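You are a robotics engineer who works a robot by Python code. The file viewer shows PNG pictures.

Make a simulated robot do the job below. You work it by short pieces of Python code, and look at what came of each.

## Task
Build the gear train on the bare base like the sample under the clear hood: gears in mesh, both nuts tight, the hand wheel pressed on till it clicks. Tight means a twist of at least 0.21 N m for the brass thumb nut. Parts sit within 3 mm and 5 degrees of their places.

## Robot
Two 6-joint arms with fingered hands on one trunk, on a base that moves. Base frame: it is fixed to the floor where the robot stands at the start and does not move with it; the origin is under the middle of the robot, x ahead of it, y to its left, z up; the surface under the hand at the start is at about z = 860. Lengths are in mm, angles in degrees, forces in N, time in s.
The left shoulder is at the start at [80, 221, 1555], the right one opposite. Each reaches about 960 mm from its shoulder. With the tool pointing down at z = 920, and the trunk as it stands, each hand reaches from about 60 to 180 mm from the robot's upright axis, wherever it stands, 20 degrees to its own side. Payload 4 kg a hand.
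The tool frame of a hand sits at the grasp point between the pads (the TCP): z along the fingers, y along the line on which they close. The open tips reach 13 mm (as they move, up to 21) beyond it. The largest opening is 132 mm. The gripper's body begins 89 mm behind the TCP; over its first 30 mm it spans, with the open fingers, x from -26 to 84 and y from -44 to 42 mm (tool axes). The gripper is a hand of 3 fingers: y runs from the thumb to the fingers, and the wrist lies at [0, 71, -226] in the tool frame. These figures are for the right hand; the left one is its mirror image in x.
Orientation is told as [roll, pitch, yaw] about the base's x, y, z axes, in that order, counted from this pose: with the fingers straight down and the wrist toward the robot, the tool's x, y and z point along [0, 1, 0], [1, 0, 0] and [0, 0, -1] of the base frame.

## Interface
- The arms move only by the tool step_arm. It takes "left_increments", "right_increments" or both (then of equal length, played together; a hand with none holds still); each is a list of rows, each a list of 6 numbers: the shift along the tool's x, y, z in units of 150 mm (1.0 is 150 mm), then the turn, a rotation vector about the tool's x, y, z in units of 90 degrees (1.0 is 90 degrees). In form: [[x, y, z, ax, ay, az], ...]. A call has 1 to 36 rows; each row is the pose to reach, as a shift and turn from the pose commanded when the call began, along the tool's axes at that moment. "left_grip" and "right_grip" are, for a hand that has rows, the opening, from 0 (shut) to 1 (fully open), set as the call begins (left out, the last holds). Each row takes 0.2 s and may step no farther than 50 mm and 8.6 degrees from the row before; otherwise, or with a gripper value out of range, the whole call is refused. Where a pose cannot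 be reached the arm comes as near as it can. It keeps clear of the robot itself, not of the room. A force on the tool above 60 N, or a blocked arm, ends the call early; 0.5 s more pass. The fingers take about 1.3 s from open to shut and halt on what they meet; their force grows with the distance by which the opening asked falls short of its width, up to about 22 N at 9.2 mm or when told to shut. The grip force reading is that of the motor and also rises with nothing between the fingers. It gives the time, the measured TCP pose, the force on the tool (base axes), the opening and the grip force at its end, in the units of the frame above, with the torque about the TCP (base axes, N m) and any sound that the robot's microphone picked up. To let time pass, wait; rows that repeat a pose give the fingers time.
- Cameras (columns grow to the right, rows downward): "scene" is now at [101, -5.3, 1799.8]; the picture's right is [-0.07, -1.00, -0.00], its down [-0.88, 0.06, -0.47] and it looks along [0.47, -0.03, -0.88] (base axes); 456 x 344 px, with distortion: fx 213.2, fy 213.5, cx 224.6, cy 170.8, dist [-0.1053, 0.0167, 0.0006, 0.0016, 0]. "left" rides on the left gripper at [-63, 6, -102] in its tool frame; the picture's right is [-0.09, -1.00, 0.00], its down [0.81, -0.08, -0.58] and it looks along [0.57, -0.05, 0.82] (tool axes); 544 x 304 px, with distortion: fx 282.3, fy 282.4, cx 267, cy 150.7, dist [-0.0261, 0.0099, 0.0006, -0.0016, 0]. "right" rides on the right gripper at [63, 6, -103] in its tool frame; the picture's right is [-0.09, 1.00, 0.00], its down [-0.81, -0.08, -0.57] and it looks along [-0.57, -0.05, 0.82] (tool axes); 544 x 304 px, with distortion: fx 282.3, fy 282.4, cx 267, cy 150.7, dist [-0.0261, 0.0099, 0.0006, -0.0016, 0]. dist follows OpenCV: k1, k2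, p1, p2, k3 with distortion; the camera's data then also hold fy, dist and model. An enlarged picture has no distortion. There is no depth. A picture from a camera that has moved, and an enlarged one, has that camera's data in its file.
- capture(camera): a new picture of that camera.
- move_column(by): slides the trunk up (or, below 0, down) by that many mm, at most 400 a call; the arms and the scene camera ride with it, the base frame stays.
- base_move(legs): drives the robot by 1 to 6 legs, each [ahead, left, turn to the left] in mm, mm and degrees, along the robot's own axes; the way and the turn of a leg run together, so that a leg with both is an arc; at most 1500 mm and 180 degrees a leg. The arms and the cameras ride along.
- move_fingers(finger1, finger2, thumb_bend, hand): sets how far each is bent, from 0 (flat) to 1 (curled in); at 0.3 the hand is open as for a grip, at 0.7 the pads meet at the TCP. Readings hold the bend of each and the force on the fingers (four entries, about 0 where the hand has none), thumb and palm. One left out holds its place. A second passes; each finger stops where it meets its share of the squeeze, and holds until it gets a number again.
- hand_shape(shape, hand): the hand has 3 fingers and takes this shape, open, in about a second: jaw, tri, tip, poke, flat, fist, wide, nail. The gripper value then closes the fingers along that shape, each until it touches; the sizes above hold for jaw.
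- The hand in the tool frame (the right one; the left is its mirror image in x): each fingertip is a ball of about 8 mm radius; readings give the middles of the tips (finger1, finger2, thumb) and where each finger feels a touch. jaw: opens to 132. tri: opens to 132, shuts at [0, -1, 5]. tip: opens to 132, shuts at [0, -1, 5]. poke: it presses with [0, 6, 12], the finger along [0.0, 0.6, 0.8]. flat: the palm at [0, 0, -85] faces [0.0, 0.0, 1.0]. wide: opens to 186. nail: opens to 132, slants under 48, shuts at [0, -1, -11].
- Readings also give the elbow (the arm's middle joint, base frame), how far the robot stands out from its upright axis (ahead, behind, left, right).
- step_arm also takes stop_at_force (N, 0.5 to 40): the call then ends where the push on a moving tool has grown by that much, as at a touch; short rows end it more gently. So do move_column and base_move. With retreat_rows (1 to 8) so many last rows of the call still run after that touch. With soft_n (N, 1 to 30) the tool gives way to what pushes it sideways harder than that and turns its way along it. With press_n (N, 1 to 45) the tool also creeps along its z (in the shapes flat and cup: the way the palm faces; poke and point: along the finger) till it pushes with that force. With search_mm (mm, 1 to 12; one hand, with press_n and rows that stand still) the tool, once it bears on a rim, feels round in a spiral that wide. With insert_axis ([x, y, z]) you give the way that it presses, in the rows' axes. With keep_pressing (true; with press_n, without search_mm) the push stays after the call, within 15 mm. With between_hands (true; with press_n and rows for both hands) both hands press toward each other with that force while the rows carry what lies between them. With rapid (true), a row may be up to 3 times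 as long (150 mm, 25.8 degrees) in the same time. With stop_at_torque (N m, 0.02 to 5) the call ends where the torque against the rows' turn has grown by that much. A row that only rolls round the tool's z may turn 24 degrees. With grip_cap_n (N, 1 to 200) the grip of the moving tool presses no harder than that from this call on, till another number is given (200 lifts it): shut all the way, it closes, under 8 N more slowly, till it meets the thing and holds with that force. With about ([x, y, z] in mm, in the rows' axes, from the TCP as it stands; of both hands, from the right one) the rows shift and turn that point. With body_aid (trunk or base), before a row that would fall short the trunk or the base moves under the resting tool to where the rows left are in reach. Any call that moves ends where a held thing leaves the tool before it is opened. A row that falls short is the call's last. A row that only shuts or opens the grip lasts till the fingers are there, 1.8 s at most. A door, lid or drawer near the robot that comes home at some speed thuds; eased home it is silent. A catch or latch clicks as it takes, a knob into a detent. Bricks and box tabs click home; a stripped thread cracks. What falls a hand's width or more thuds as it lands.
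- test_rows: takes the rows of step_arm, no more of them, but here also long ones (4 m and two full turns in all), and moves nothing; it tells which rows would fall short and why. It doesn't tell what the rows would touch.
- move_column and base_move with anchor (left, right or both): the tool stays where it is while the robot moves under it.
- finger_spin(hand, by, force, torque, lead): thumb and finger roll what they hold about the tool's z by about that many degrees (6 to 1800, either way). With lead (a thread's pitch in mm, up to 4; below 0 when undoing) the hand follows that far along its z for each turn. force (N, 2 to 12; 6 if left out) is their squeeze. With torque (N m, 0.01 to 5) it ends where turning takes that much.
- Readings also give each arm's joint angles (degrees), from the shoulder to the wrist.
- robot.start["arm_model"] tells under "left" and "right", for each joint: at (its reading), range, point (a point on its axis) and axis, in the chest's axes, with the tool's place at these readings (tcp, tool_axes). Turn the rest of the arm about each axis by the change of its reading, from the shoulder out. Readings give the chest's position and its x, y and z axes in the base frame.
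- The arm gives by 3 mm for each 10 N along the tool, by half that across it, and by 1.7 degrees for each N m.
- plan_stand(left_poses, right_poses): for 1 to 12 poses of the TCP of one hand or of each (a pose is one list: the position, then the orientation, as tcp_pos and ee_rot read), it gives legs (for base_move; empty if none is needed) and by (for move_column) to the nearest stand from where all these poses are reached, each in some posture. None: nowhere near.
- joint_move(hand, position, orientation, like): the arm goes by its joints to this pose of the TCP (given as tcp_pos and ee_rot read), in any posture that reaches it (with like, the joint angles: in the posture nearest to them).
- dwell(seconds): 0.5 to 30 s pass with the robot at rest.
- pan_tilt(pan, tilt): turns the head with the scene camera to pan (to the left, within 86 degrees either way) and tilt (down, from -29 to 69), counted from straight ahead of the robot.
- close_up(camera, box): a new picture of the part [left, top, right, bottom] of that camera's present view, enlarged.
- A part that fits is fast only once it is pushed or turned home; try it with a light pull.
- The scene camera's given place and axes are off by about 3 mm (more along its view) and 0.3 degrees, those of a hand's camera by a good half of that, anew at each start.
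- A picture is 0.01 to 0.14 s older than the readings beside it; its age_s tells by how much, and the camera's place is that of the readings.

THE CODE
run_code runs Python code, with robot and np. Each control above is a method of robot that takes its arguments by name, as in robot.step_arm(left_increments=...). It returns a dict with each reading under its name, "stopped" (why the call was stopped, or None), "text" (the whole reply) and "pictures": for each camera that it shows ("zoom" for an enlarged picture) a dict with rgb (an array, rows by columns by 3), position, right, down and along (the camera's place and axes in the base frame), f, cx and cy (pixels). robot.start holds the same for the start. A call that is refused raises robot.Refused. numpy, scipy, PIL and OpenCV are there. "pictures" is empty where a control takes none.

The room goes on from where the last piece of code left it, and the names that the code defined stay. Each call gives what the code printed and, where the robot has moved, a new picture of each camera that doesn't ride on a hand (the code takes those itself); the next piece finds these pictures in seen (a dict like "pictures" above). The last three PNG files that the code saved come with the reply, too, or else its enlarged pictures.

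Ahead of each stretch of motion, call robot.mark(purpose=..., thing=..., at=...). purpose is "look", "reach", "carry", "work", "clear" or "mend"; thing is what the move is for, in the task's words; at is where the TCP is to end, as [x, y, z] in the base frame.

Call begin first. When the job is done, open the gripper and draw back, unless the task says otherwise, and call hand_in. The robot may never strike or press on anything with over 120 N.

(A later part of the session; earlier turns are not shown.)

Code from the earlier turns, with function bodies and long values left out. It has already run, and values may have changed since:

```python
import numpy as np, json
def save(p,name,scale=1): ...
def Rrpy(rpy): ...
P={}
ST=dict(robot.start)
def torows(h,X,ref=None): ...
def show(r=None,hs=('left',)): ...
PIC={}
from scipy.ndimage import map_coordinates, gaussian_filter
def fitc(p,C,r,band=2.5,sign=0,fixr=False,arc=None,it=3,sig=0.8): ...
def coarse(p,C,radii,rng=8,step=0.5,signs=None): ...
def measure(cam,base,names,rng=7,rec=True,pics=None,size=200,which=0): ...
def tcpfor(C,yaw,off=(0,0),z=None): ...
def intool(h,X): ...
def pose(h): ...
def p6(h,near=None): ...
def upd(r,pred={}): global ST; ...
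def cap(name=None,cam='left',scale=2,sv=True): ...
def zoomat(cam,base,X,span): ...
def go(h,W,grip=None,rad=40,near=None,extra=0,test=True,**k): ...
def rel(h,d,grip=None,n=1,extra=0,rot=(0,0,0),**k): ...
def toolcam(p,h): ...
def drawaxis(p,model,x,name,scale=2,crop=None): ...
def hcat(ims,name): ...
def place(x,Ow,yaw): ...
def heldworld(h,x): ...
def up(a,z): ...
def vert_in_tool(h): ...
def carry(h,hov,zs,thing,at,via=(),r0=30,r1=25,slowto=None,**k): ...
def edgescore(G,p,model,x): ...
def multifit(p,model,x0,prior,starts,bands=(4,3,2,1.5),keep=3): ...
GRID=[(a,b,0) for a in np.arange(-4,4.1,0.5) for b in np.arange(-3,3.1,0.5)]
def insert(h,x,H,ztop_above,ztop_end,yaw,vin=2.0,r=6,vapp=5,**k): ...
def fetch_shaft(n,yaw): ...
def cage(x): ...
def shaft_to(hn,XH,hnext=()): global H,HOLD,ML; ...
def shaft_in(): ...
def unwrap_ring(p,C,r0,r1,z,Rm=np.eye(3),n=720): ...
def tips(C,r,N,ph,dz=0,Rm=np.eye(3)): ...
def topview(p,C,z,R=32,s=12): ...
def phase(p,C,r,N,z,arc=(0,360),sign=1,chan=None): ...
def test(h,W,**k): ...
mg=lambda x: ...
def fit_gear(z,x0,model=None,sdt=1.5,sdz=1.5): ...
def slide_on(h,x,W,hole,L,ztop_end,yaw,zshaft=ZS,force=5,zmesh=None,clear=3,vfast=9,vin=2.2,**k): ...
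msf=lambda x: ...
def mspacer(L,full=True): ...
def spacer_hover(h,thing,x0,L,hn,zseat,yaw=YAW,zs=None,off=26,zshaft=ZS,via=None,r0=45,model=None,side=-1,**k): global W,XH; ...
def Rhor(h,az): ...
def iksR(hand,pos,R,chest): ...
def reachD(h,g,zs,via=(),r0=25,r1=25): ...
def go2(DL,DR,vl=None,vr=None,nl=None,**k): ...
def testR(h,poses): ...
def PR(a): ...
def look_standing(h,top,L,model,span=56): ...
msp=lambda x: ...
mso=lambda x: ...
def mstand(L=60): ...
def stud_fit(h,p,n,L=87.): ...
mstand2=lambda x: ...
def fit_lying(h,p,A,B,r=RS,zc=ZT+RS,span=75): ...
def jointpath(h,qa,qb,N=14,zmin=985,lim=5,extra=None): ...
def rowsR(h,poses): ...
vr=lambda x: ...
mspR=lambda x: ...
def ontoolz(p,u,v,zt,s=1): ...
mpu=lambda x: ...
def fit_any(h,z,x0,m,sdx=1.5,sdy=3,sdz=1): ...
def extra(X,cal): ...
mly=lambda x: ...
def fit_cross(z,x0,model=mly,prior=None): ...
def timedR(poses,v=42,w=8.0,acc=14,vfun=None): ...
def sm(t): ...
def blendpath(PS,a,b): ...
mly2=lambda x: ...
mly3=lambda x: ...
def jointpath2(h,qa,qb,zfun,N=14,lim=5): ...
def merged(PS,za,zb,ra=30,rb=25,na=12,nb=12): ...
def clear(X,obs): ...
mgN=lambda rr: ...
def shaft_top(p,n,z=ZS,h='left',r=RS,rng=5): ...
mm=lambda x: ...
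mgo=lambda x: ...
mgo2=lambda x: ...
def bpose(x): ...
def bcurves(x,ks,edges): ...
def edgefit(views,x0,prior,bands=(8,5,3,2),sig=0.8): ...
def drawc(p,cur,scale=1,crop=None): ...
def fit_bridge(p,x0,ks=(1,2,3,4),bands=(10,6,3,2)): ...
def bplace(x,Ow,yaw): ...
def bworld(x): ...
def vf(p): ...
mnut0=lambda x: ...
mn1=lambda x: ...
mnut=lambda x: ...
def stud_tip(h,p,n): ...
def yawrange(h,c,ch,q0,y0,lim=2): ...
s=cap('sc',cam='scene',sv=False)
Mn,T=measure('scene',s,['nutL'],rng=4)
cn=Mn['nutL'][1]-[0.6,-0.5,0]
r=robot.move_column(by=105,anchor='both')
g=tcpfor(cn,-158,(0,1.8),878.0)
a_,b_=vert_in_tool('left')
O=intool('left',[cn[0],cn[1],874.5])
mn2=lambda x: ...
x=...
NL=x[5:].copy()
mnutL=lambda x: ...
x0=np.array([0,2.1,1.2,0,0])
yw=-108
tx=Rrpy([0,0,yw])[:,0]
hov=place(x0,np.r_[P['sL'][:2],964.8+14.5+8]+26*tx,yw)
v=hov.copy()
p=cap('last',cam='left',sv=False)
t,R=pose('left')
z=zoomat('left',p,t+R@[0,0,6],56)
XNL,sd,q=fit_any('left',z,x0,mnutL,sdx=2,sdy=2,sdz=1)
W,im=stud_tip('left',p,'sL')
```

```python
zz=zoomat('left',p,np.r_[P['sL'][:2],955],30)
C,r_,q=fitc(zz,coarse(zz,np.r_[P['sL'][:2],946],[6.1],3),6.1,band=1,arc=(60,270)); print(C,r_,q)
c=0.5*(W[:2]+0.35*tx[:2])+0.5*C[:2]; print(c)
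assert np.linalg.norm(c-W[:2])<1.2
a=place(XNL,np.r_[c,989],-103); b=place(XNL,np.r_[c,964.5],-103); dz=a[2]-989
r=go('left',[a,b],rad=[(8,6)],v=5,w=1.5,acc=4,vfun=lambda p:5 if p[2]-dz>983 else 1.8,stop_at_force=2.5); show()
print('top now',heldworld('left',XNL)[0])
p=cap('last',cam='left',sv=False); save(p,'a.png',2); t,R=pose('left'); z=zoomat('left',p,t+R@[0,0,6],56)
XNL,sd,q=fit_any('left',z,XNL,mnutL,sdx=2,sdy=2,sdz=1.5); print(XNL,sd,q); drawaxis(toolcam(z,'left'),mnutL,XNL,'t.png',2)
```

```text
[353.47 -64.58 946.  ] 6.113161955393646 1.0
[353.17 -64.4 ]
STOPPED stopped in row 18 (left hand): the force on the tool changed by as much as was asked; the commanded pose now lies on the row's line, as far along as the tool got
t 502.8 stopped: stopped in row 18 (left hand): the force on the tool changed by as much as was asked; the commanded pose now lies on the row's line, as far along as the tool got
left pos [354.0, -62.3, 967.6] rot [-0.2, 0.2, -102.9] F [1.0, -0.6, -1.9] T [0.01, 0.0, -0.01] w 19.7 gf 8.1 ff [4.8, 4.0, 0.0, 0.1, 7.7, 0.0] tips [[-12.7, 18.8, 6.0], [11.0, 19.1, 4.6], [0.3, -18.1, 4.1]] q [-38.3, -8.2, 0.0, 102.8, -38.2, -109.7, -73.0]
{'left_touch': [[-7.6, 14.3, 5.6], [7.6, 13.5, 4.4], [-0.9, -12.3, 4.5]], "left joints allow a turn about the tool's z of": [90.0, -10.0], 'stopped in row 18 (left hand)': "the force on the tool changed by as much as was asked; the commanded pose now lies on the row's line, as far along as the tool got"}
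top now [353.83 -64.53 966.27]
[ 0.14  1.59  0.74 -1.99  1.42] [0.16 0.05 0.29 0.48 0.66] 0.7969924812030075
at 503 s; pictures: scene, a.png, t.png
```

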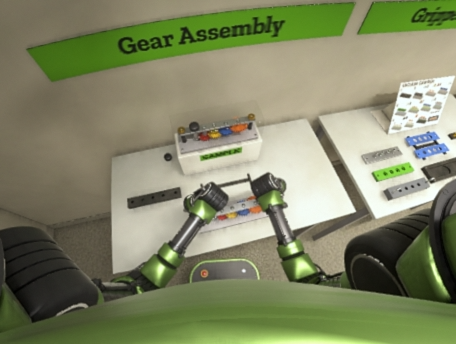

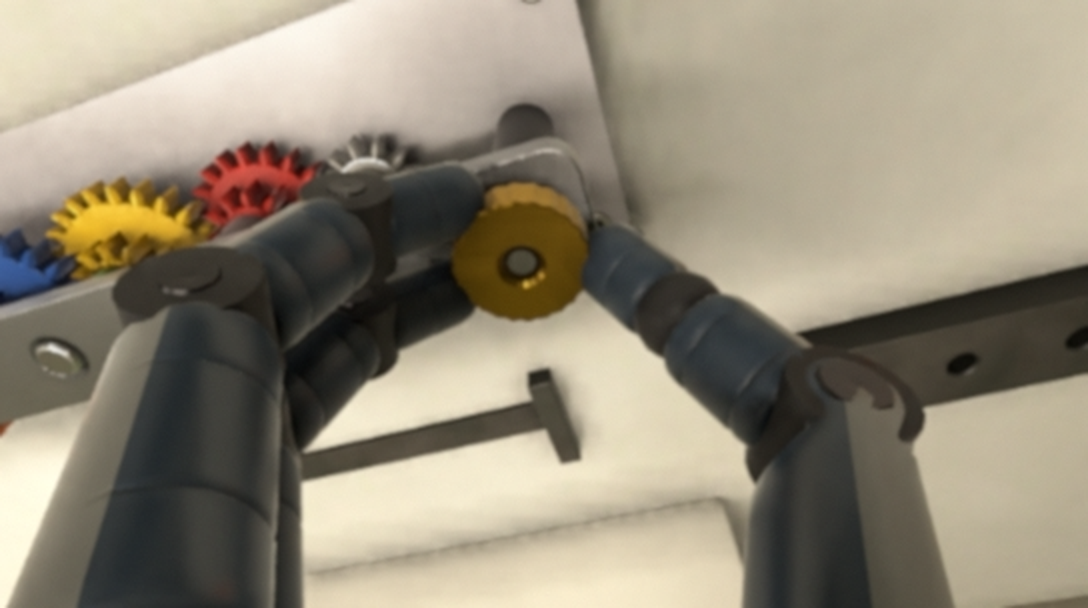

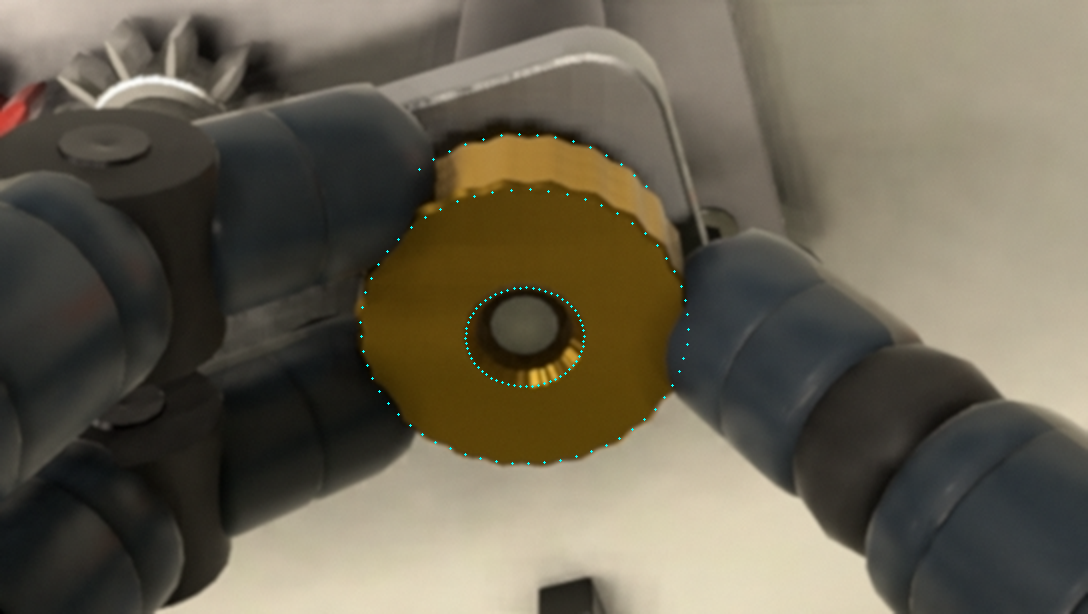

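```python
mnutR=lambda x:[('ring',0,NL[1],0,354),('ring',0.3,NL[2],0,354),('ring',NL[0],NL[2],-45,45)]
MN={'left':mnutL,'right':mnutR}; SN={'left':'sL','right':'sR'}
def nutlook(h,x0):
    p=cap('last'+h,cam=h,sv=False); t,R=pose(h); z=zoomat(h,p,t+R@[0,0,x0[2]+5],56); a,b=vert_in_tool(h); x0=np.r_[x0[:3],a,b]
    x,sd,q=multifit(toolcam(z,h),MN[h],x0,lambda x:[(x[3]-a)/.3,(x[4]-b)/.3,(x[2]-x0[2])/2],GRID,bands=(8,5,3,2)); Wn=heldworld(h,x)[0]
    print(h,'nut in tool',x[:3].round(2),'world',Wn.round(2),'q %.2f'%q); return x,Wn,drawaxis(toolcam(z,h),MN[h],x,None,1,70)
AX={'left':np.array([0.1,1.9]),'right':np.array([0.2,2.2])}; ZT_={'left':0.8,'right':-14.3}
xl,Wl,i1=nutlook('left',XNL); xr,Wr,i2=nutlook('right',np.array([0,1,-16.,0,0])); hcat([i1,i2],'t.png')
NW={'left':Wl.copy(),'right':Wr.copy()}
def stroke(yaws,grip,lead=True,step=17,hold=1,settle=0,**k):
    """turn each hand about its nut to the yaw given; the nut's height in NW follows the thread when gripping"""
    A={}; Xs={}; y0={h:p6(h,y)[5] for h,y in yaws.items()}
    n=max(2,int(np.ceil(max(abs(yaws[h]-y0[h]) for h in yaws)/step))+1)
    w=np.ones(n); w[0]=w[-1]=0.5; u=np.cumsum(w)/w.sum()
    for h,y in yaws.items():
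        t,R=pose(h); c0=t+R@np.r_[AX[h],ZT_[h]]; a0=p6(h,y); X=[a0]*hold; dz=(y-y0[h])/360*1.25 if lead else 0
        for f in u:
            c=c0+(NW[h]-c0)*min(1,2*f)+[0,0,dz*f]; ang=np.r_[a0[3:5]*(1-f),y0[h]+(y-y0[h])*f]; X.append(np.r_[c-Rrpy(ang)@np.r_[AX[h],ZT_[h]],ang])
        X+=[X[-1]]*settle; Xs[h]=X; A[h+'_increments']=torows(h,X)
    t=robot.test_rows(**A)['text']; assert 'every row is in reach' in t and 'short' not in t.split('time_s')[0],t[:500]
    for h in yaws: A[h+'_grip']=grip[h] if isinstance(grip,dict) else grip
    r=robot.step_arm(**A,**k); upd(r,{h:(Xs[h][-1][:3],Rrpy(Xs[h][-1][3:])) if not r['stopped'] else None for h in yaws})
    for h in yaws:
        if lead: NW[h][2]+=(p6(h,yaws[h])[5]-y0[h])/360*1.25
        print('%.1f'%r['time_s'],h[0],'yaw %.0f'%p6(h,yaws[h])[5],'z %.1f'%pose(h)[0][2],'F',r[h+'_contact_force'],'Tz',r[h+'_ft_torque'][2],'w',r[h+'_grip_width'],'ff',[r[h+'_finger forces'][i] for i in(0,1,4)])
    if r['stopped']: print('STOPPED',r['stopped'])
    return r
print(NW)
```

```text
left nut in tool [0.08 1.65 1.03] world [353.71 -64.19 966.26] q 0.63
right nut in tool [ -0.84   0.99 -15.17] world [ 407.09 -364.01  964.96] q 0.74
{'left': array([353.71, -64.19, 966.26]), 'right': array([ 407.09, -364.01,  964.96])}
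at 503 s; pictures: t.png
```

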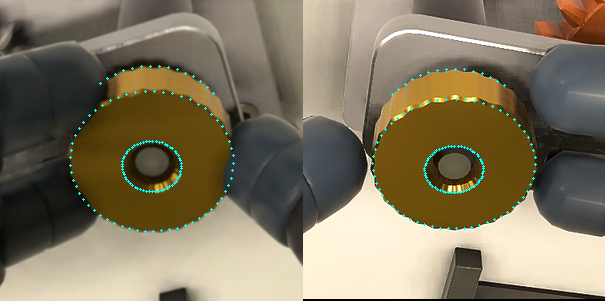

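```python
robot.mark(purpose='work',thing='thumb nuts',at=[354.,-64.,961.5])
HI={'left':-98,'right':171}; LO={'left':-195,'right':74}
r=stroke(LO,0.11,grip_cap_n=12,stop_at_torque=0.12,hold=2)
if not r['stopped']:
    r=stroke(HI,0.29,lead=False,hold=1)
    r=stroke(LO,0.11,stop_at_torque=0.12,hold=2)
xl,Wl,i1=nutlook('left',np.r_[AX['left'],ZT_['left'],0,0]); xr,Wr,i2=nutlook('right',np.r_[AX['right'],ZT_['right'],0,0]); hcat([i1,i2],'t.png'); print(NW)
```

```text
506.0 l yaw -195 z 967.7 F [-1.1, -3.0, -3.4] Tz 0.04 w 19.7 ff [6.5, 7.7, 11.4]
506.0 r yaw 74 z 949.6 F [-1.7, 0.7, -0.2] Tz 0.05 w 20.9 ff [6.3, 4.4, 9.0]
509.9 l yaw -98 z 965.0 F [0.6, -0.5, 0.6] Tz 0.04 w 36.3 ff [0.0, 0.0, 0.0]
509.9 r yaw 171 z 950.9 F [-0.1, -0.5, -0.1] Tz -0.02 w 39.1 ff [0.0, 0.0, 0.0]
513.0 l yaw -195 z 966.8 F [0.4, 1.4, -3.7] Tz 0.02 w 22.4 ff [6.3, 5.4, 10.5]
513.0 r yaw 74 z 951.0 F [2.4, -3.3, 0.4] Tz 0.02 w 23.5 ff [5.5, 4.8, 11.6]
left nut in tool [0.83 1.68 2.01] world [353.68 -65.12 964.64] q 0.80
right nut in tool [  1.     1.78 -13.46] world [ 406.54 -364.97  964.47] q 0.74
{'left': array([353.71, -64.19, 965.61]), 'right': array([ 407.09, -364.01,  964.48])}
at 513 s; pictures: scene, t.png
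```

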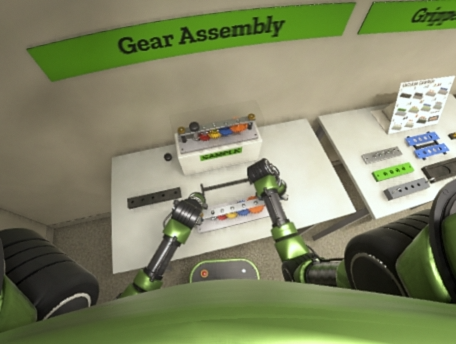

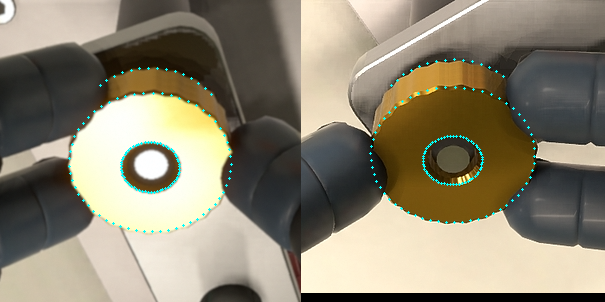

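```python
def tipdepth(h,x):
    p=PIC['last'+h]; t,R=pose(h); z=toolcam(zoomat(h,p,t+R@x[:3],24),h)
    G=np.gradient(np.sqrt(gaussian_filter(np.asarray(z['rgb'],float),(1.0,1.0,0))+5),axis=(0,1)); ss=np.arange(-6,4,0.1)
    sc=[max(edgescore(G,z,lambda y:[('ring',s_,3.0,0,354)],x+np.r_[0,dy,0,0,0]) for dy in(-.3,0,.3)) for s_ in ss]; return ss[int(np.argmax(sc))]
def cycle(hs=('left','right'),k=0.5):
    r=stroke({h:HI[h] for h in hs},0.26,lead=False,hold=1,step=22)
    if r['stopped']: return r
    r=stroke({h:LO[h] for h in hs},0.11,stop_at_torque=0.12,hold=1,step=22); ims=[]
    for h in hs:
        x,Wn,im=nutlook(h,np.r_[AX[h],ZT_[h],0,0]); ims.append(im); print('   tip below top %.1f'%tipdepth(h,x))
        NW[h][2]+=k*(Wn[2]-NW[h][2]); NW[h][:2]+=0.3*(Wn[:2]-NW[h][:2])
    NW['left'][2]=max(NW['left'][2],961.0); NW['right'][2]=max(NW['right'][2],960.6); hcat(ims,'t.png')
    return r
print(tipdepth('left',xl),tipdepth('right',xr))
NW['left'][2]=965.0; NW['right'][2]=964.2
for i in range(3):
    r=cycle()
    if r['stopped']: break
print(NW)
```

```text
1.0999999999999748 0.6999999999999762
517.2 l yaw -98 z 965.8 F [0.0, 0.4, -0.1] Tz 0.01 w 33.7 ff [0.0, 0.1, 0.0]
517.2 r yaw 171 z 949.3 F [-1.0, 0.1, -0.8] Tz 0.02 w 33.6 ff [0.1, 0.1, 0.1]
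520.4 l yaw -195 z 965.4 F [2.4, -1.8, -0.3] Tz 0.04 w 22.8 ff [4.0, 7.0, 12.9]
520.4 r yaw 74 z 948.9 F [4.6, 0.0, 0.3] Tz -0.02 w 20.7 ff [6.6, 5.4, 9.4]
left nut in tool [0.88 1.97 0.68] world [353.78 -64.83 965.05] q 0.85
   tip below top 0.8
right nut in tool [  0.63   2.18 -15.8 ] world [ 407.88 -364.44  964.6 ] q 0.72
   tip below top 0.4
524.4 l yaw -98 z 966.2 F [-0.2, -0.4, 0.2] Tz 0.01 w 34.9 ff [0.1, 0.0, 0.0]
524.4 r yaw 171 z 950.5 F [0.9, 0.4, 0.9] Tz 0.0 w 34.3 ff [0.0, 0.0, 0.0]
527.0 l yaw -195 z 966.0 F [2.8, 1.9, 0.0] Tz 0.03 w 21.0 ff [6.4, 4.8, 12.3]
527.0 r yaw 74 z 949.4 F [-0.7, -0.2, 0.0] Tz 0.01 w 22.2 ff [5.3, 5.0, 10.5]
left nut in tool [1.09 1.8  1.36] world [354.44 -65.42 964.76] q 0.78
   tip below top 0.5
right nut in tool [ -0.03   1.36 -14.44] world [ 407.2  -365.12  963.73] q 0.71
   tip below top -0.0
529.8 l yaw -98 z 964.3 F [-0.2, 0.7, 0.4] Tz 0.01 w 33.8 ff [0.0, 0.1, 0.1]
529.8 r yaw 171 z 948.9 F [0.9, 0.0, -0.6] Tz -0.03 w 35.6 ff [0.1, 0.0, 0.0]
532.7 l yaw -195 z 964.9 F [-2.5, 5.6, 0.6] Tz 0.03 w 22.4 ff [6.1, 7.5, 9.8]
532.7 r yaw 74 z 948.8 F [4.2, -2.0, -0.8] Tz 0.03 w 22.3 ff [3.7, 5.8, 8.7]
left nut in tool [1.24 2.14 0.41] world [354.53 -65.25 963.85] q 0.77
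   tip below top 0.2
right nut in tool [ -0.55   2.36 -13.69] world [ 407.65 -364.66  963.13] q 0.78
   tip below top -0.3
{'left': array([354.12, -64.86, 964.08]), 'right': array([ 407.4, -364.5,  963.3])}
at 533 s; pictures: scene, t.png
```

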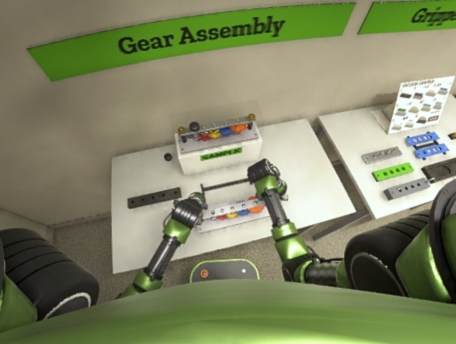

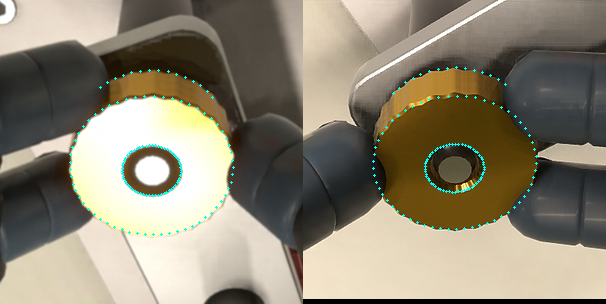

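```python
for i in range(9):
    r=cycle()
    if r['stopped'] or max(abs(r[h+'_ft_torque'][2]) for h in('left','right'))>0.09: break
print(NW)
```

```text
536.1 l yaw -98 z 965.7 F [0.0, 0.0, 0.5] Tz -0.01 w 34.0 ff [0.1, 0.0, 0.0]
536.1 r yaw 171 z 948.8 F [-0.1, -0.1, -0.2] Tz -0.02 w 34.4 ff [0.0, 0.1, 0.0]
538.7 l yaw -195 z 965.0 F [-2.6, 5.0, -0.3] Tz 0.02 w 21.9 ff [7.4, 7.4, 9.0]
538.7 r yaw 74 z 949.3 F [-0.3, -3.5, 0.0] Tz 0.02 w 21.2 ff [4.3, 5.0, 12.4]
left nut in tool [-0.13  0.91  1.09] world [354.41 -65.2  963.84] q 0.78
   tip below top -0.2
right nut in tool [ -1.28   2.42 -13.75] world [ 407.65 -364.94  963.06] q 0.71
   tip below top -0.6
541.6 l yaw -98 z 964.7 F [0.3, 0.0, 0.0] Tz 0.0 w 33.7 ff [0.0, 0.0, 0.0]
541.6 r yaw 171 z 948.7 F [-0.1, 0.8, 0.1] Tz 0.02 w 34.5 ff [0.1, 0.1, 0.0]
544.2 l yaw -195 z 963.7 F [-2.2, 0.2, 0.5] Tz 0.02 w 22.0 ff [6.0, 4.1, 7.5]
544.2 r yaw 74 z 948.5 F [3.8, -1.3, 0.8] Tz 0.03 w 22.1 ff [5.0, 5.3, 10.3]
left nut in tool [-0.52  1.91  0.7 ] world [354.05 -64.7  962.94] q 0.83
   tip below top -0.5
right nut in tool [ -0.23   1.91 -14.31] world [ 407.5  -364.68  962.75] q 0.74
   tip below top -0.9
547.0 l yaw -98 z 964.6 F [-0.1, -0.1, -0.3] Tz -0.01 w 33.6 ff [0.1, 0.0, 0.1]
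547.0 r yaw 171 z 949.2 F [0.2, 0.7, 0.7] Tz 0.0 w 33.7 ff [0.1, 0.0, 0.0]
549.7 l yaw -195 z 963.9 F [1.0, -0.7, -0.5] Tz 0.07 w 23.3 ff [5.8, 5.8, 10.2]
549.7 r yaw 74 z 947.8 F [-0.6, -1.5, -0.1] Tz 0.06 w 22.2 ff [5.3, 4.0, 9.3]
left nut in tool [-1.03  0.67  0.57] world [354.06 -65.11 963.44] q 0.76
   tip below top -0.8
right nut in tool [ -0.36   2.51 -14.83] world [ 407.62 -364.97  962.52] q 0.73
   tip below top -1.3
552.6 l yaw -98 z 963.8 F [-0.3, 0.7, -0.3] Tz -0.02 w 34.8 ff [0.0, 0.1, 0.0]
552.6 r yaw 171 z 949.4 F [-0.5, -0.7, -0.2] Tz 0.0 w 34.2 ff [0.1, 0.1, 0.1]
555.2 l yaw -195 z 963.3 F [0.2, 2.7, -0.1] Tz 0.03 w 21.3 ff [6.4, 5.8, 10.9]
555.2 r yaw 74 z 947.2 F [0.9, -2.4, 0.7] Tz 0.03 w 21.6 ff [5.2, 5.0, 11.2]
left nut in tool [0.2  2.33 0.32] world [353.69 -64.83 962.82] q 0.76
   tip below top -1.1
right nut in tool [ -0.38   2.72 -14.92] world [ 407.55 -364.2   961.57] q 0.78
   tip below top -1.6
558.1 l yaw -98 z 962.9 F [0.0, 0.8, -0.4] Tz 0.03 w 33.9 ff [0.1, 0.0, 0.0]
558.1 r yaw 171 z 947.3 F [-0.7, -0.5, -0.1] Tz 0.0 w 34.2 ff [0.0, 0.0, 0.0]
560.8 l yaw -195 z 963.5 F [-0.7, 0.4, 0.6] Tz 0.08 w 22.4 ff [6.6, 5.8, 9.9]
560.8 r yaw 74 z 946.6 F [3.3, -1.8, -0.4] Tz 0.03 w 22.8 ff [5.2, 5.6, 10.6]
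left nut in tool [-0.25  2.09  0.81] world [354.25 -65.64 962.73] q 0.83
   tip below top -1.5
right nut in tool [ -0.17   1.47 -15.26] world [ 407.32 -364.73  962.07] q 0.77
   tip below top -1.9
563.6 l yaw -98 z 963.7 F [0.3, 0.7, 0.3] Tz 0.02 w 35.0 ff [0.0, 0.0, 0.0]
563.6 r yaw 171 z 948.9 F [0.0, 0.6, 0.0] Tz 0.02 w 34.2 ff [0.0, 0.1, 0.1]
566.2 l yaw -195 z 963.7 F [-0.5, -0.7, 0.3] Tz 0.02 w 23.1 ff [4.2, 7.1, 9.7]
566.2 r yaw 74 z 947.5 F [0.0, -0.1, 2.6] Tz 0.03 w 21.8 ff [5.0, 4.7, 9.0]
left nut in tool [0.38 1.96 1.74] world [353.59 -65.02 961.99] q 0.76
   tip below top -1.8
right nut in tool [ -0.15   1.8  -14.97] world [ 407.68 -364.86  961.87] q 0.69
   tip below top -2.3
568.8 l yaw -98 z 963.5 F [-0.1, -0.3, 0.4] Tz -0.01 w 34.9 ff [0.0, 0.1, 0.0]
568.8 r yaw 171 z 948.1 F [-0.1, 0.5, 0.3] Tz 0.03 w 35.4 ff [0.1, 0.0, 0.1]
571.5 l yaw -195 z 961.9 F [-3.1, -0.7, -0.4] Tz 0.02 w 22.5 ff [7.1, 6.3, 9.1]
571.5 r yaw 74 z 945.9 F [1.6, -0.2, 2.1] Tz 0.06 w 22.0 ff [3.3, 5.0, 8.0]
left nut in tool [-0.15  2.3  -0.09] world [354.41 -65.02 961.78] q 0.79
   tip below top -2.1
right nut in tool [ -0.77   2.49 -15.14] world [ 407.98 -364.86  961.14] q 0.66
   tip below top -2.6
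574.3 l yaw -98 z 963.1 F [0.4, -0.3, -0.5] Tz -0.02 w 32.8 ff [0.0, 0.1, 0.1]
574.3 r yaw 171 z 946.5 F [0.1, 0.1, -0.3] Tz -0.02 w 33.9 ff [0.1, 0.0, 0.1]
577.1 l yaw -195 z 962.1 F [0.1, -0.3, 1.0] Tz -0.01 w 22.6 ff [5.4, 6.0, 10.7]
577.1 r yaw 74 z 945.5 F [-2.5, 2.4, -0.5] Tz 0.03 w 22.6 ff [7.9, 4.1, 9.0]
left nut in tool [0.88 1.87 0.18] world [354.33 -65.18 961.92] q 0.77
   tip below top -2.4
right nut in tool [ -1.5    2.12 -15.15] world [ 408.07 -364.67  960.6 ] q 0.68
   tip below top -2.9
579.7 l yaw -98 z 961.5 F [0.1, 0.8, 0.0] Tz -0.01 w 34.4 ff [0.0, 0.1, 0.0]
579.7 r yaw 171 z 945.5 F [0.2, 0.3, 0.7] Tz -0.02 w 34.7 ff [0.1, 0.1, 0.0]
582.7 l yaw -193 z 961.5 F [-1.4, 2.0, -0.2] Tz -0.07 w 23.2 ff [6.4, 6.6, 9.1]
582.7 r yaw 77 z 946.1 F [-1.2, 0.8, -0.3] Tz 0.11 w 21.6 ff [7.4, 6.0, 9.8]
STOPPED stopped in row 7 (right hand): the torque grew by the amount asked; the commanded pose is now the measured one
left nut in tool [0.87 1.61 0.29] world [353.8  -65.23 960.92] q 0.78
   tip below top -2.7
right nut in tool [ -1.6    2.63 -13.75] world [ 408.09 -364.48  960.31] q 0.65
   tip below top -3.2
{'left': array([354.04, -65.14, 961.14]), 'right': array([ 407.88, -364.65,  960.6 ])}
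at 583 s; pictures: scene, t.png
```

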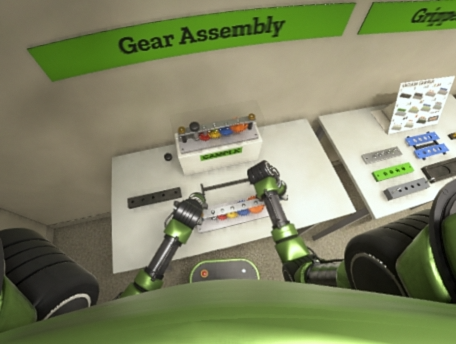

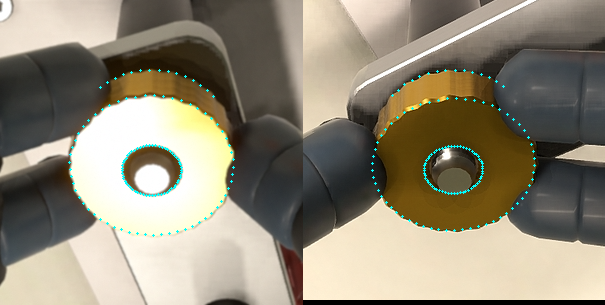

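```python
r=stroke({'left':-98,'right':160},0.26,lead=False,hold=1,step=22)
robot.mark(purpose='work',thing='thumb nut',at=[408.,-365.,946.3])
r=stroke({'right':85},0.0,lead=False,hold=2,step=4,grip_cap_n=200,stop_at_torque=0.30); show(hs=('right',))
x,Wn,im=nutlook('right',np.r_[AX['right'],ZT_['right'],0,0]); print(tipdepth('right',x)); im.save('t.png'); save(PIC['lastright'],'a.png',2)
```

```text
585.5 l yaw -98 z 962.9 F [-0.6, -0.1, -0.3] Tz -0.02 w 35.1 ff [0.0, 0.0, 0.0]
585.5 r yaw 160 z 945.9 F [0.6, 0.7, 0.5] Tz -0.01 w 34.6 ff [0.0, 0.1, 0.0]
590.2 r yaw 132 z 945.0 F [-1.3, -2.3, 0.0] Tz 0.22 w 21.2 ff [13.7, 9.1, 19.4]
STOPPED stopped in row 11 (right hand): the torque grew by the amount asked; the commanded pose is now the measured one
t 590.2 stopped: stopped in row 11 (right hand): the torque grew by the amount asked; the commanded pose is now the measured one
right pos [408.2, -368.1, 945.0] rot [0.1, 0.1, 132.1] F [-1.3, -2.3, 0.0] T [0.03, -0.04, 0.22] w 21.2 gf 22.1 ff [13.7, 9.1, 0.0, 0.0, 19.4, 0.0] tips [[11.7, 17.8, -10.3], [-11.9, 19.7, -10.9], [-0.6, -17.1, -13.4]] q [-11.2, -14.4, 0.0, 104.7, -35.7, -71.1, -114.9]
{'right_touch': [[7.7, 14.2, -11.4], [-9.1, 16.6, -11.5], [-0.2, -10.5, -12.2]], "right joints allow a turn about the tool's z of": [70.0, -40.0], 'stopped in row 11 (right hand)': 'the torque grew by the amount asked; the commanded pose is now the measured one'}
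right nut in tool [ -2.3    3.82 -14.29] world [ 407.38 -363.23  959.18] q 0.71
-3.20000000000001
at 590 s; pictures: scene, t.png, a.png
```

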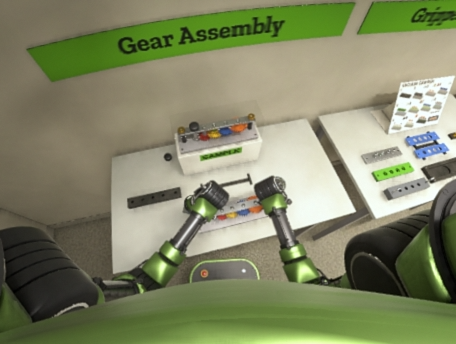

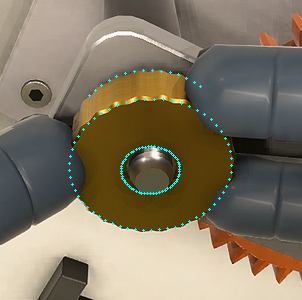

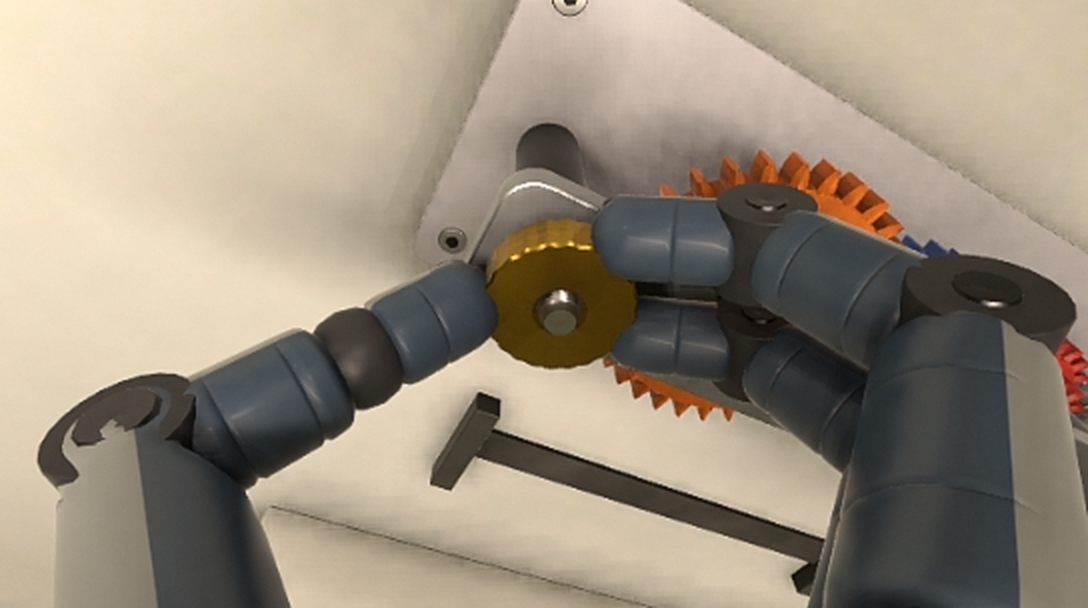

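```python
t,R=pose('right'); rows=[[0,0,0,0,0,a/90] for a in(1.5,3,4.5,4.5,4.5)]
r=robot.step_arm(right_increments=rows,about=[-1.0,3.0,0],stop_at_torque=0.2); upd(r,{'right':None}); show(hs=('right',))
print([l for l in r['text'].split('\n') if 'torque' in l or 'sound' in l or 'hear' in l])
```

```text
t 591.3 stopped: None
right pos [407.8, -368.3, 944.9] rot [0.2, -0.2, 127.8] F [-2.9, -3.2, 0.3] T [0.01, -0.02, 0.28] w 21.2 gf 22.5 ff [14.8, 9.7, 0.0, 0.0, 20.2, 0.1] tips [[11.7, 17.8, -10.3], [-11.9, 19.7, -10.9], [-0.6, -17.1, -13.4]] q [-11.5, -13.7, 0.0, 104.1, -36.7, -74.0, -111.2]
{'left_mean force': [-0.24, -0.11, 0.3], 'right_mean force': [-2.78, -2.13, -0.04], 'right_touch': [[8.8, 13.9, -10.8], [-9.7, 16.1, -10.3], [0.8, -11.0, -13.4]], "right joints allow a turn about the tool's z of": [60.0, -40.0]}
['left_ft_torque: [0.0, 0.03, 0.0]', 'right_ft_torque: [0.01, -0.02, 0.28]']
at 591 s; pictures: scene
```

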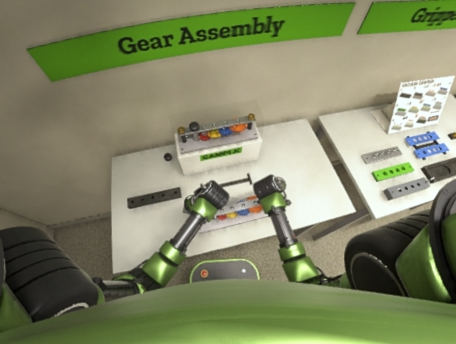

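```python
robot.mark(purpose='clear',thing='thumb nut',at=[390.,-520.,1030.])
rel('right',[0,0,0],grip=0.33)
a=p6('right',128); go('right',[up(a,1030),[390,-520,1030,0,0,122]],rad=[(45,60)],acc=10); show(hs=('right',))
robot.mark(purpose='work',thing='thumb nut',at=[354.,-64.,961.5])
r=stroke({'left':-195},0.11,stop_at_torque=0.12,hold=1,step=22,grip_cap_n=12)
x,Wn,im=nutlook('left',np.r_[AX['left'],ZT_['left'],0,0]); print(tipdepth('left',x)); im.save('t.png')
```

```text
t 595.1 stopped: None
right pos [389.6, -519.3, 1030.0] rot [0.1, 0.1, 121.9] F [-0.2, -0.2, 0.4] T [0.0, 0.02, -0.02] w 42.9 gf 0.0 ff [0.0, 0.0, 0.1, 0.1, 0.0, 0.0] tips [[12.3, 29.6, -11.4], [-11.2, 30.4, -10.7], [0.2, -30.7, -11.5]] q [18.1, -14.3, 0.0, 118.7, -25.8, -73.3, -139.4]
{"right joints allow a turn about the tool's z of": [60.0, -20.0]}
597.7 l yaw -195 z 961.0 F [1.0, 2.6, 1.0] Tz 0.02 w 22.4 ff [7.1, 4.8, 11.6]
left nut in tool [-0.34  1.95  0.83] world [353.62 -64.75 960.48] q 0.76
-3.0000000000000107
at 598 s; pictures: scene, t.png
```

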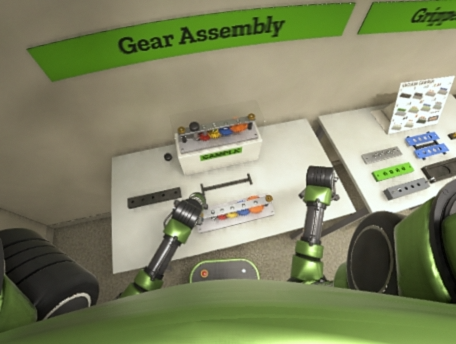

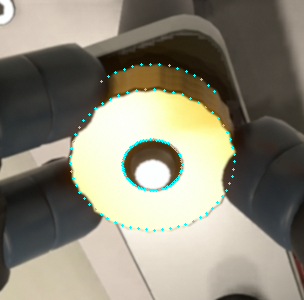

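```python
NW['left'][2]=961.0
r=stroke({'left':-98},0.26,lead=False,hold=1,step=22)
r=stroke({'left':-195},0.0,lead=False,hold=2,step=5,grip_cap_n=200,stop_at_torque=0.30); show()
x,Wn,im=nutlook('left',np.r_[AX['left'],ZT_['left'],0,0]); print(tipdepth('left',x)); im.save('t.png')
```

```text
600.5 l yaw -98 z 962.8 F [0.1, 0.4, 0.5] Tz -0.02 w 35.4 ff [0.0, 0.0, 0.0]
607.6 l yaw -195 z 961.4 F [-6.1, -6.1, 0.1] Tz 0.25 w 19.5 ff [14.2, 17.8, 14.7]
t 607.6 stopped: None
left pos [354.7, -68.1, 961.3] rot [0.1, -0.2, 165.3] F [-6.1, -6.1, 0.1] T [0.0, 0.0, 0.25] w 19.5 gf 22.1 ff [14.2, 17.8, 0.1, 0.1, 14.7, 0.1] tips [[-11.2, 16.1, 4.5], [11.5, 10.0, 3.1], [0.0, -14.6, 2.2]] q [-30.0, -21.7, 0.0, 112.8, -12.2, -52.8, -160.7]
{'left_touch': [[-10.0, 15.4, 4.9], [9.3, 9.6, 4.1], [-0.5, -11.8, 1.6]], "left joints allow a turn about the tool's z of": [0.0, -100.0]}
left nut in tool [-2.14  1.78  0.48] world [353.38 -65.1  961.13] q 0.86
-3.3000000000000096
at 608 s; pictures: scene, t.png
```

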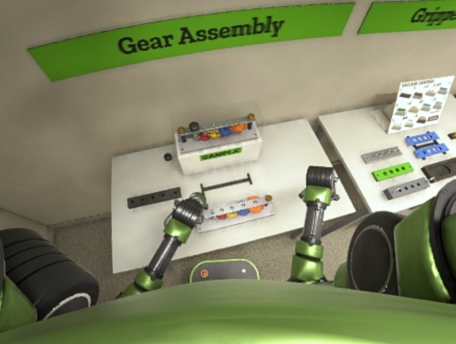

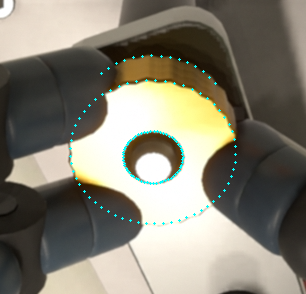

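```python
NW['left']=np.array([353.7,-64.9,960.6]); ZT_['left']=0.4
r=stroke({'left':-140},0.27,lead=False,hold=1,step=18)
x,Wn,im=nutlook('left',np.r_[AX['left'],ZT_['left'],0,0]); NW['left'][:2]=Wn[:2]; show()
r=stroke({'left':-190},0.0,lead=False,hold=1,step=4,grip_cap_n=19,stop_at_torque=0.32); show()
x,Wn,im2=nutlook('left',np.r_[AX['left'],ZT_['left'],0,0]); print(tipdepth('left',x)); hcat([im,im2],'t.png')
```

```text
611.0 l yaw -140 z 961.6 F [-4.3, 1.1, -0.4] Tz -0.13 w 38.0 ff [0.0, 1.5, 0.0]
left nut in tool [ 1.65  3.92 -0.65] world [353.43 -64.94 961.54] q 0.78
t 611.0 stopped: None
left pos [355.9, -60.2, 961.9] rot [0.3, 0.2, -140.3] F [-4.3, 1.1, -0.4] T [-0.09, -0.02, -0.13] w 38.0 gf 0.1 ff [0.0, 1.5, 0.0, 0.0, 0.0, 0.1] tips [[-12.9, 24.6, 4.6], [12.4, 31.6, 5.7], [0.6, -26.7, 4.3]] q [-38.8, -15.1, 0.0, 107.7, -39.5, -84.4, -100.3]
{'left_touch': [None, [15.8, 32.4, 15.7], None], "left joints allow a turn about the tool's z of": [60.0, -50.0]}
615.3 l yaw -190 z 959.8 F [8.6, 15.8, -0.8] Tz 0.17 w 14.5 ff [10.2, 8.0, 19.5]
t 615.3 stopped: None
left pos [360.9, -59.1, 959.8] rot [-0.6, 0.1, 170.5] F [8.6, 15.8, -0.8] T [0.1, 0.04, 0.17] w 14.5 gf 18.9 ff [10.2, 8.0, 0.0, 0.0, 19.5, 0.0] tips [[-11.9, 1.5, 0.8], [12.5, 20.5, 3.5], [-0.2, -10.4, 1.7]] q [-30.7, -21.3, 0.0, 112.6, -17.2, -54.4, -153.7]
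{'left_touch': [[-8.9, 2.7, 8.0], [10.6, 18.2, 4.2], [1.0, -7.7, 0.8]], "left joints allow a turn about the tool's z of": [10.0, -100.0]}
left nut in tool [-2.53  1.46  0.83] world [360.14 -56.77 959.72] q 0.53
-5.100000000000003
at 615 s; pictures: scene, t.png
```

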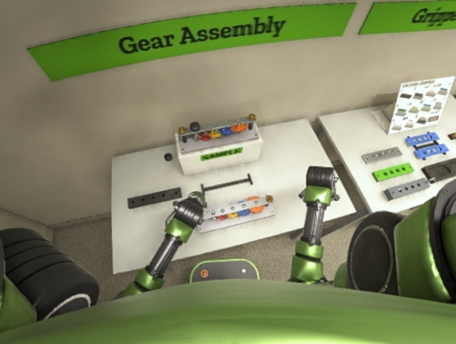

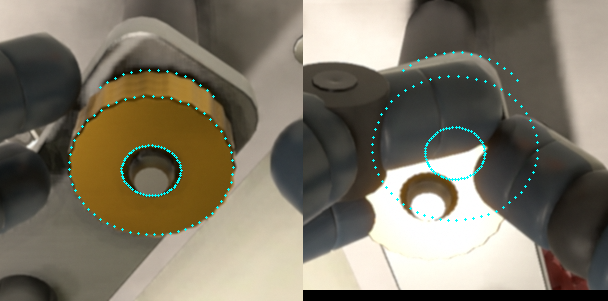

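```python
robot.mark(purpose='mend',thing='thumb nut',at=[355.,-63.,947.])
r=robot.step_arm(left_increments=[[0,0,0,0,0,0],[0,0,-4/150,0,0,0],[0,0,-9/150,0,0,0]],left_grip=0.45); upd(r,{'left':None}); show()
r=robot.hand_shape(shape='nail',hand='left'); upd(r); show()
p=cap('last',cam='left',sv=False); save(p,'a.png',2)
x,Wn,im=nutlook('left',np.r_[intool('left',[353.6,-64.9,960.8]),0,0]); print(tipdepth('left',x)); im.save('t.png')
```

```text
t 618.9 stopped: None
left pos [356.8, -66.1, 969.0] rot [-0.3, -0.1, 170.0] F [-0.1, 0.8, -0.2] T [0.02, -0.01, 0.0] w 59.4 gf 0.1 ff [0.0, 0.0, 0.0, 0.0, 0.0, 0.0] tips [[-12.3, 36.8, 5.2], [11.5, 37.8, 5.5], [-0.5, -38.3, 4.7]] q [-31.3, -21.4, 0.0, 114.0, -16.7, -55.7, -154.0]
{"left joints allow a turn about the tool's z of": [10.0, -90.0]}
t 619.8 stopped: None
left pos [357.3, -66.1, 968.5] rot [-0.2, -0.1, 170.0] F [0.3, 1.1, 0.1] T [0.02, -0.01, 0.03] w 130.9 gf 0.0 ff [0.1, 0.0, 0.0, 0.0, 0.0, 0.0] tips [[-12.5, 71.8, 5.6], [11.7, 72.8, 5.8], [0.0, -73.3, 4.6]] q [-31.3, -21.4, 0.0, 114.0, -16.6, -55.7, -154.0]
left nut in tool [-0.15  3.56  8.36] world [353.87 -64.95 960.34] q 0.83
-3.20000000000001
at 620 s; pictures: scene, a.png, t.png
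```

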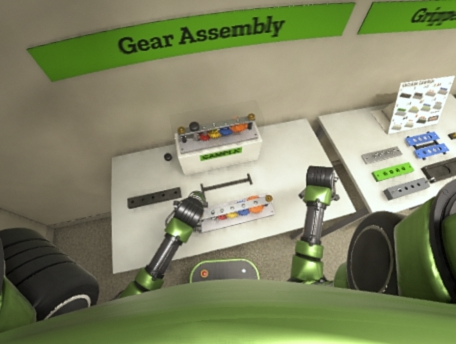

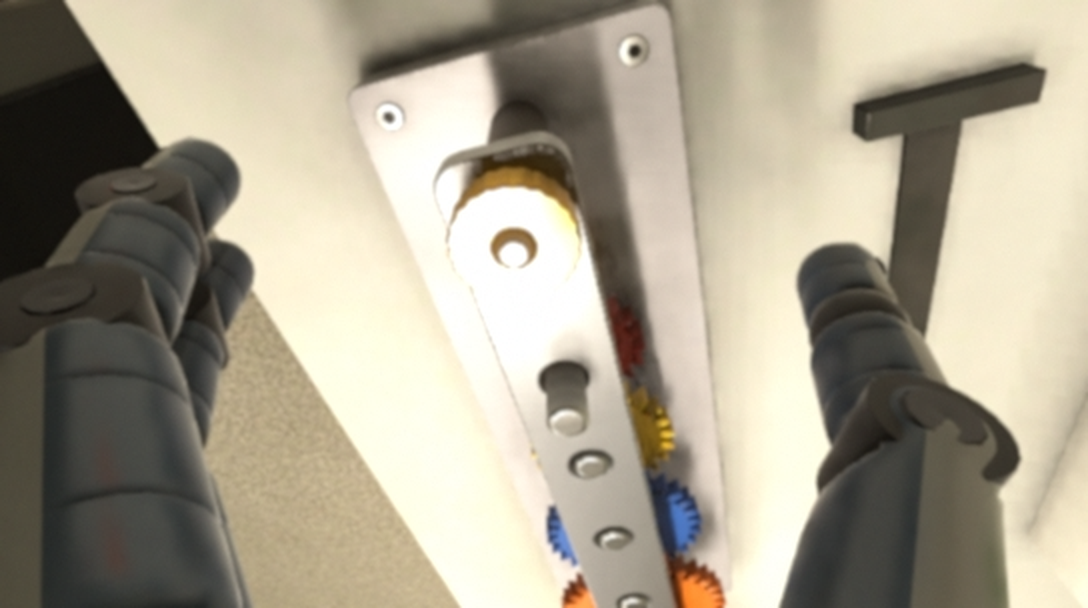

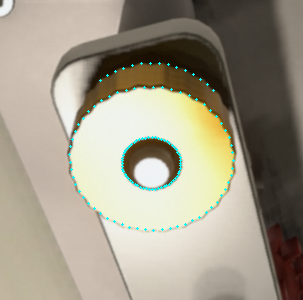

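```python
AX['left']=np.array([0,2.2]); ZT_['left']=-14.0; NW['left']=Wn.copy()
g=place(np.r_[AX['left'],-14.0,0,0],Wn,-148)
robot.mark(purpose='reach',thing='thumb nut',at=[float(v) for v in g[:3]])
go('left',[up(g,966),g],grip=0.30,rad=[(20,5)],near=-170,v=30,w=7.5,acc=12,vfun=lambda x:7 if x[2]<962 else 30); show()
x,Wn,im=nutlook('left',np.r_[AX['left'],-14,0,0]); im.save('t.png'); save(PIC['lastleft'],'a.png',2)
```

```text
t 622.6 stopped: None
left pos [355.9, -62.1, 946.2] rot [0.2, -0.1, -148.0] F [-0.7, 0.2, 0.9] T [0.02, 0.02, 0.0] w 39.4 gf 0.0 ff [0.0, 0.0, 0.0, 0.1, 0.0, 0.0] tips [[-10.9, 27.7, -10.9], [11.6, 28.2, -11.5], [-0.6, -28.9, -11.8]] q [-38.6, -16.1, 0.0, 106.3, -38.1, -77.6, -105.2]
{"left joints allow a turn about the tool's z of": [50.0, -60.0]}
left nut in tool [ -0.16   1.84 -14.21] world [354.01 -63.91 960.73] q 0.77
at 623 s; pictures: scene, t.png, a.png
```

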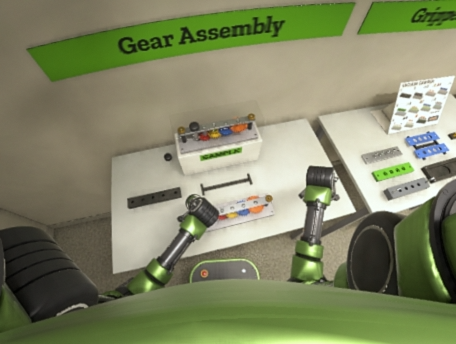

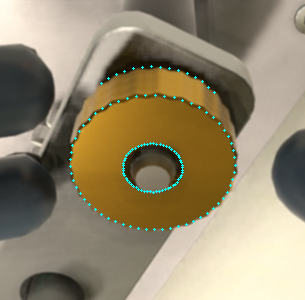

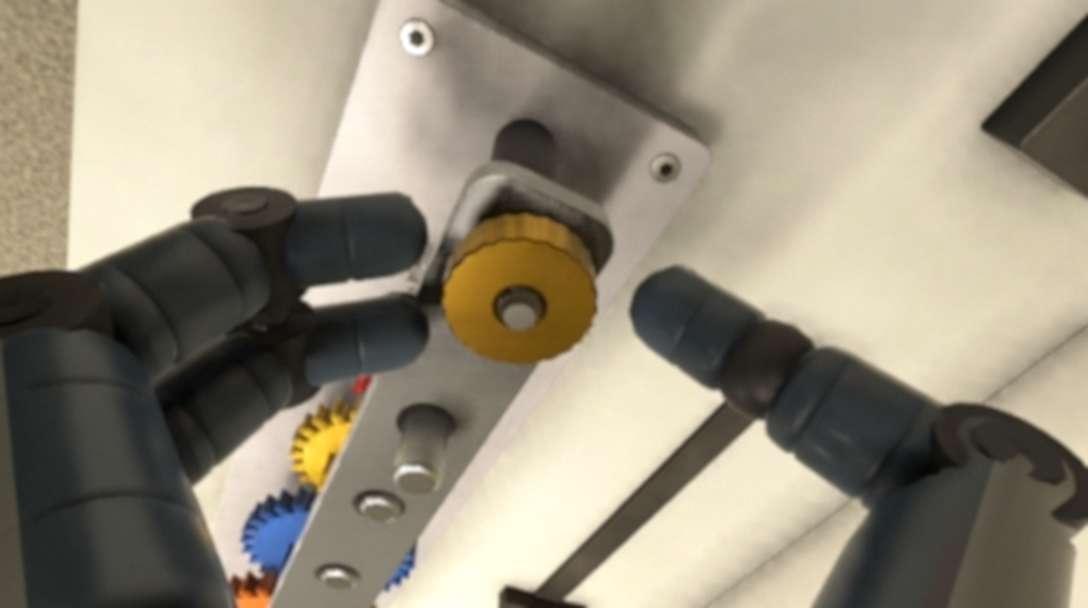

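```python
robot.mark(purpose='work',thing='thumb nut',at=[355.,-64.,946.3])
rows=[[0,0,0,0,0,0]]*2+[[0,0,0,0,0,a/90] for a in np.arange(3,43,3.)]
r=robot.step_arm(left_increments=rows,left_grip=0,grip_cap_n=200,about=[-0.1,2.0,0],stop_at_torque=0.32); upd(r,{'left':None}); show()
x,Wn,im=nutlook('left',np.r_[AX['left'],-14,0,0]); print(tipdepth('left',x)); im.save('t.png')
```

```text
t 628.1 stopped: stopped in row 13 (left hand): the torque grew by the amount asked; the commanded pose is now the measured one
left pos [356.3, -65.8, 946.8] rot [0.2, -0.2, -178.1] F [-1.6, -3.4, 0.2] T [0.02, 0.0, 0.23] w 21.6 gf 21.5 ff [11.3, 13.2, 0.1, 0.0, 17.8, 0.0] tips [[-12.0, 19.2, -10.4], [11.5, 16.7, -13.2], [0.2, -18.2, -12.8]] q [-34.0, -20.2, 0.0, 109.3, -26.3, -57.8, -136.1]
{'left_touch': [[-9.2, 14.7, -10.6], [8.0, 13.1, -12.8], [0.5, -12.7, -13.2]], "left joints allow a turn about the tool's z of": [20.0, -90.0], 'stopped in row 13 (left hand)': 'the torque grew by the amount asked; the commanded pose is now the measured one'}
left nut in tool [ -1.3    2.36 -14.34] world [354.   -64.96 961.19] q 0.75
-3.3000000000000096
at 628 s; pictures: scene, t.png
```

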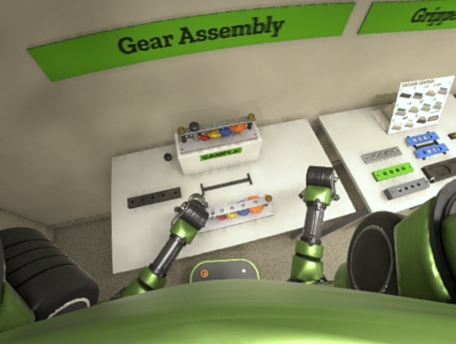

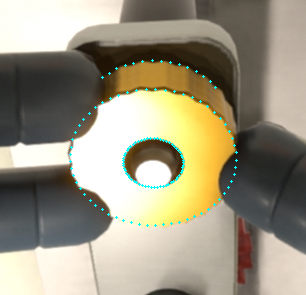

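```python
rows=[[0,0,0,0,0,a/90] for a in(2,4,6,6,6)]
r=robot.step_arm(left_increments=rows,about=[-1.0,2.2,0],stop_at_torque=0.2); upd(r,{'left':None}); show()
s=cap('sc',cam='scene',sv=False); z=zoomat('scene',s,[703,108,875],50); PIC['zk2']=z; save(z,'a.png',2)
zs_=zoomat('scene',s,[690,-70,1110],60); save(zs_,'b.png',2)
```

```text
t 630.0 stopped: None
left pos [356.1, -66.2, 946.9] rot [0.2, -0.1, 176.1] F [-1.1, -3.2, -0.5] T [0.01, -0.02, 0.33] w 21.7 gf 22.1 ff [11.8, 13.8, 0.0, 0.0, 19.5, 0.1] tips [[-12.0, 19.2, -10.4], [11.5, 16.7, -13.2], [0.2, -18.2, -12.8]] q [-32.7, -20.7, 0.0, 109.7, -22.1, -54.8, -143.9]
{'left_mean force': [-0.7, -3.03, -0.27], 'left_touch': [[-9.0, 15.1, -11.4], [8.1, 13.2, -11.5], [1.0, -12.0, -12.8]], 'right_mean force': [0.0, -0.24, 0.1], "left joints allow a turn about the tool's z of": [10.0, -90.0]}
at 630 s; pictures: scene, a.png, b.png
```

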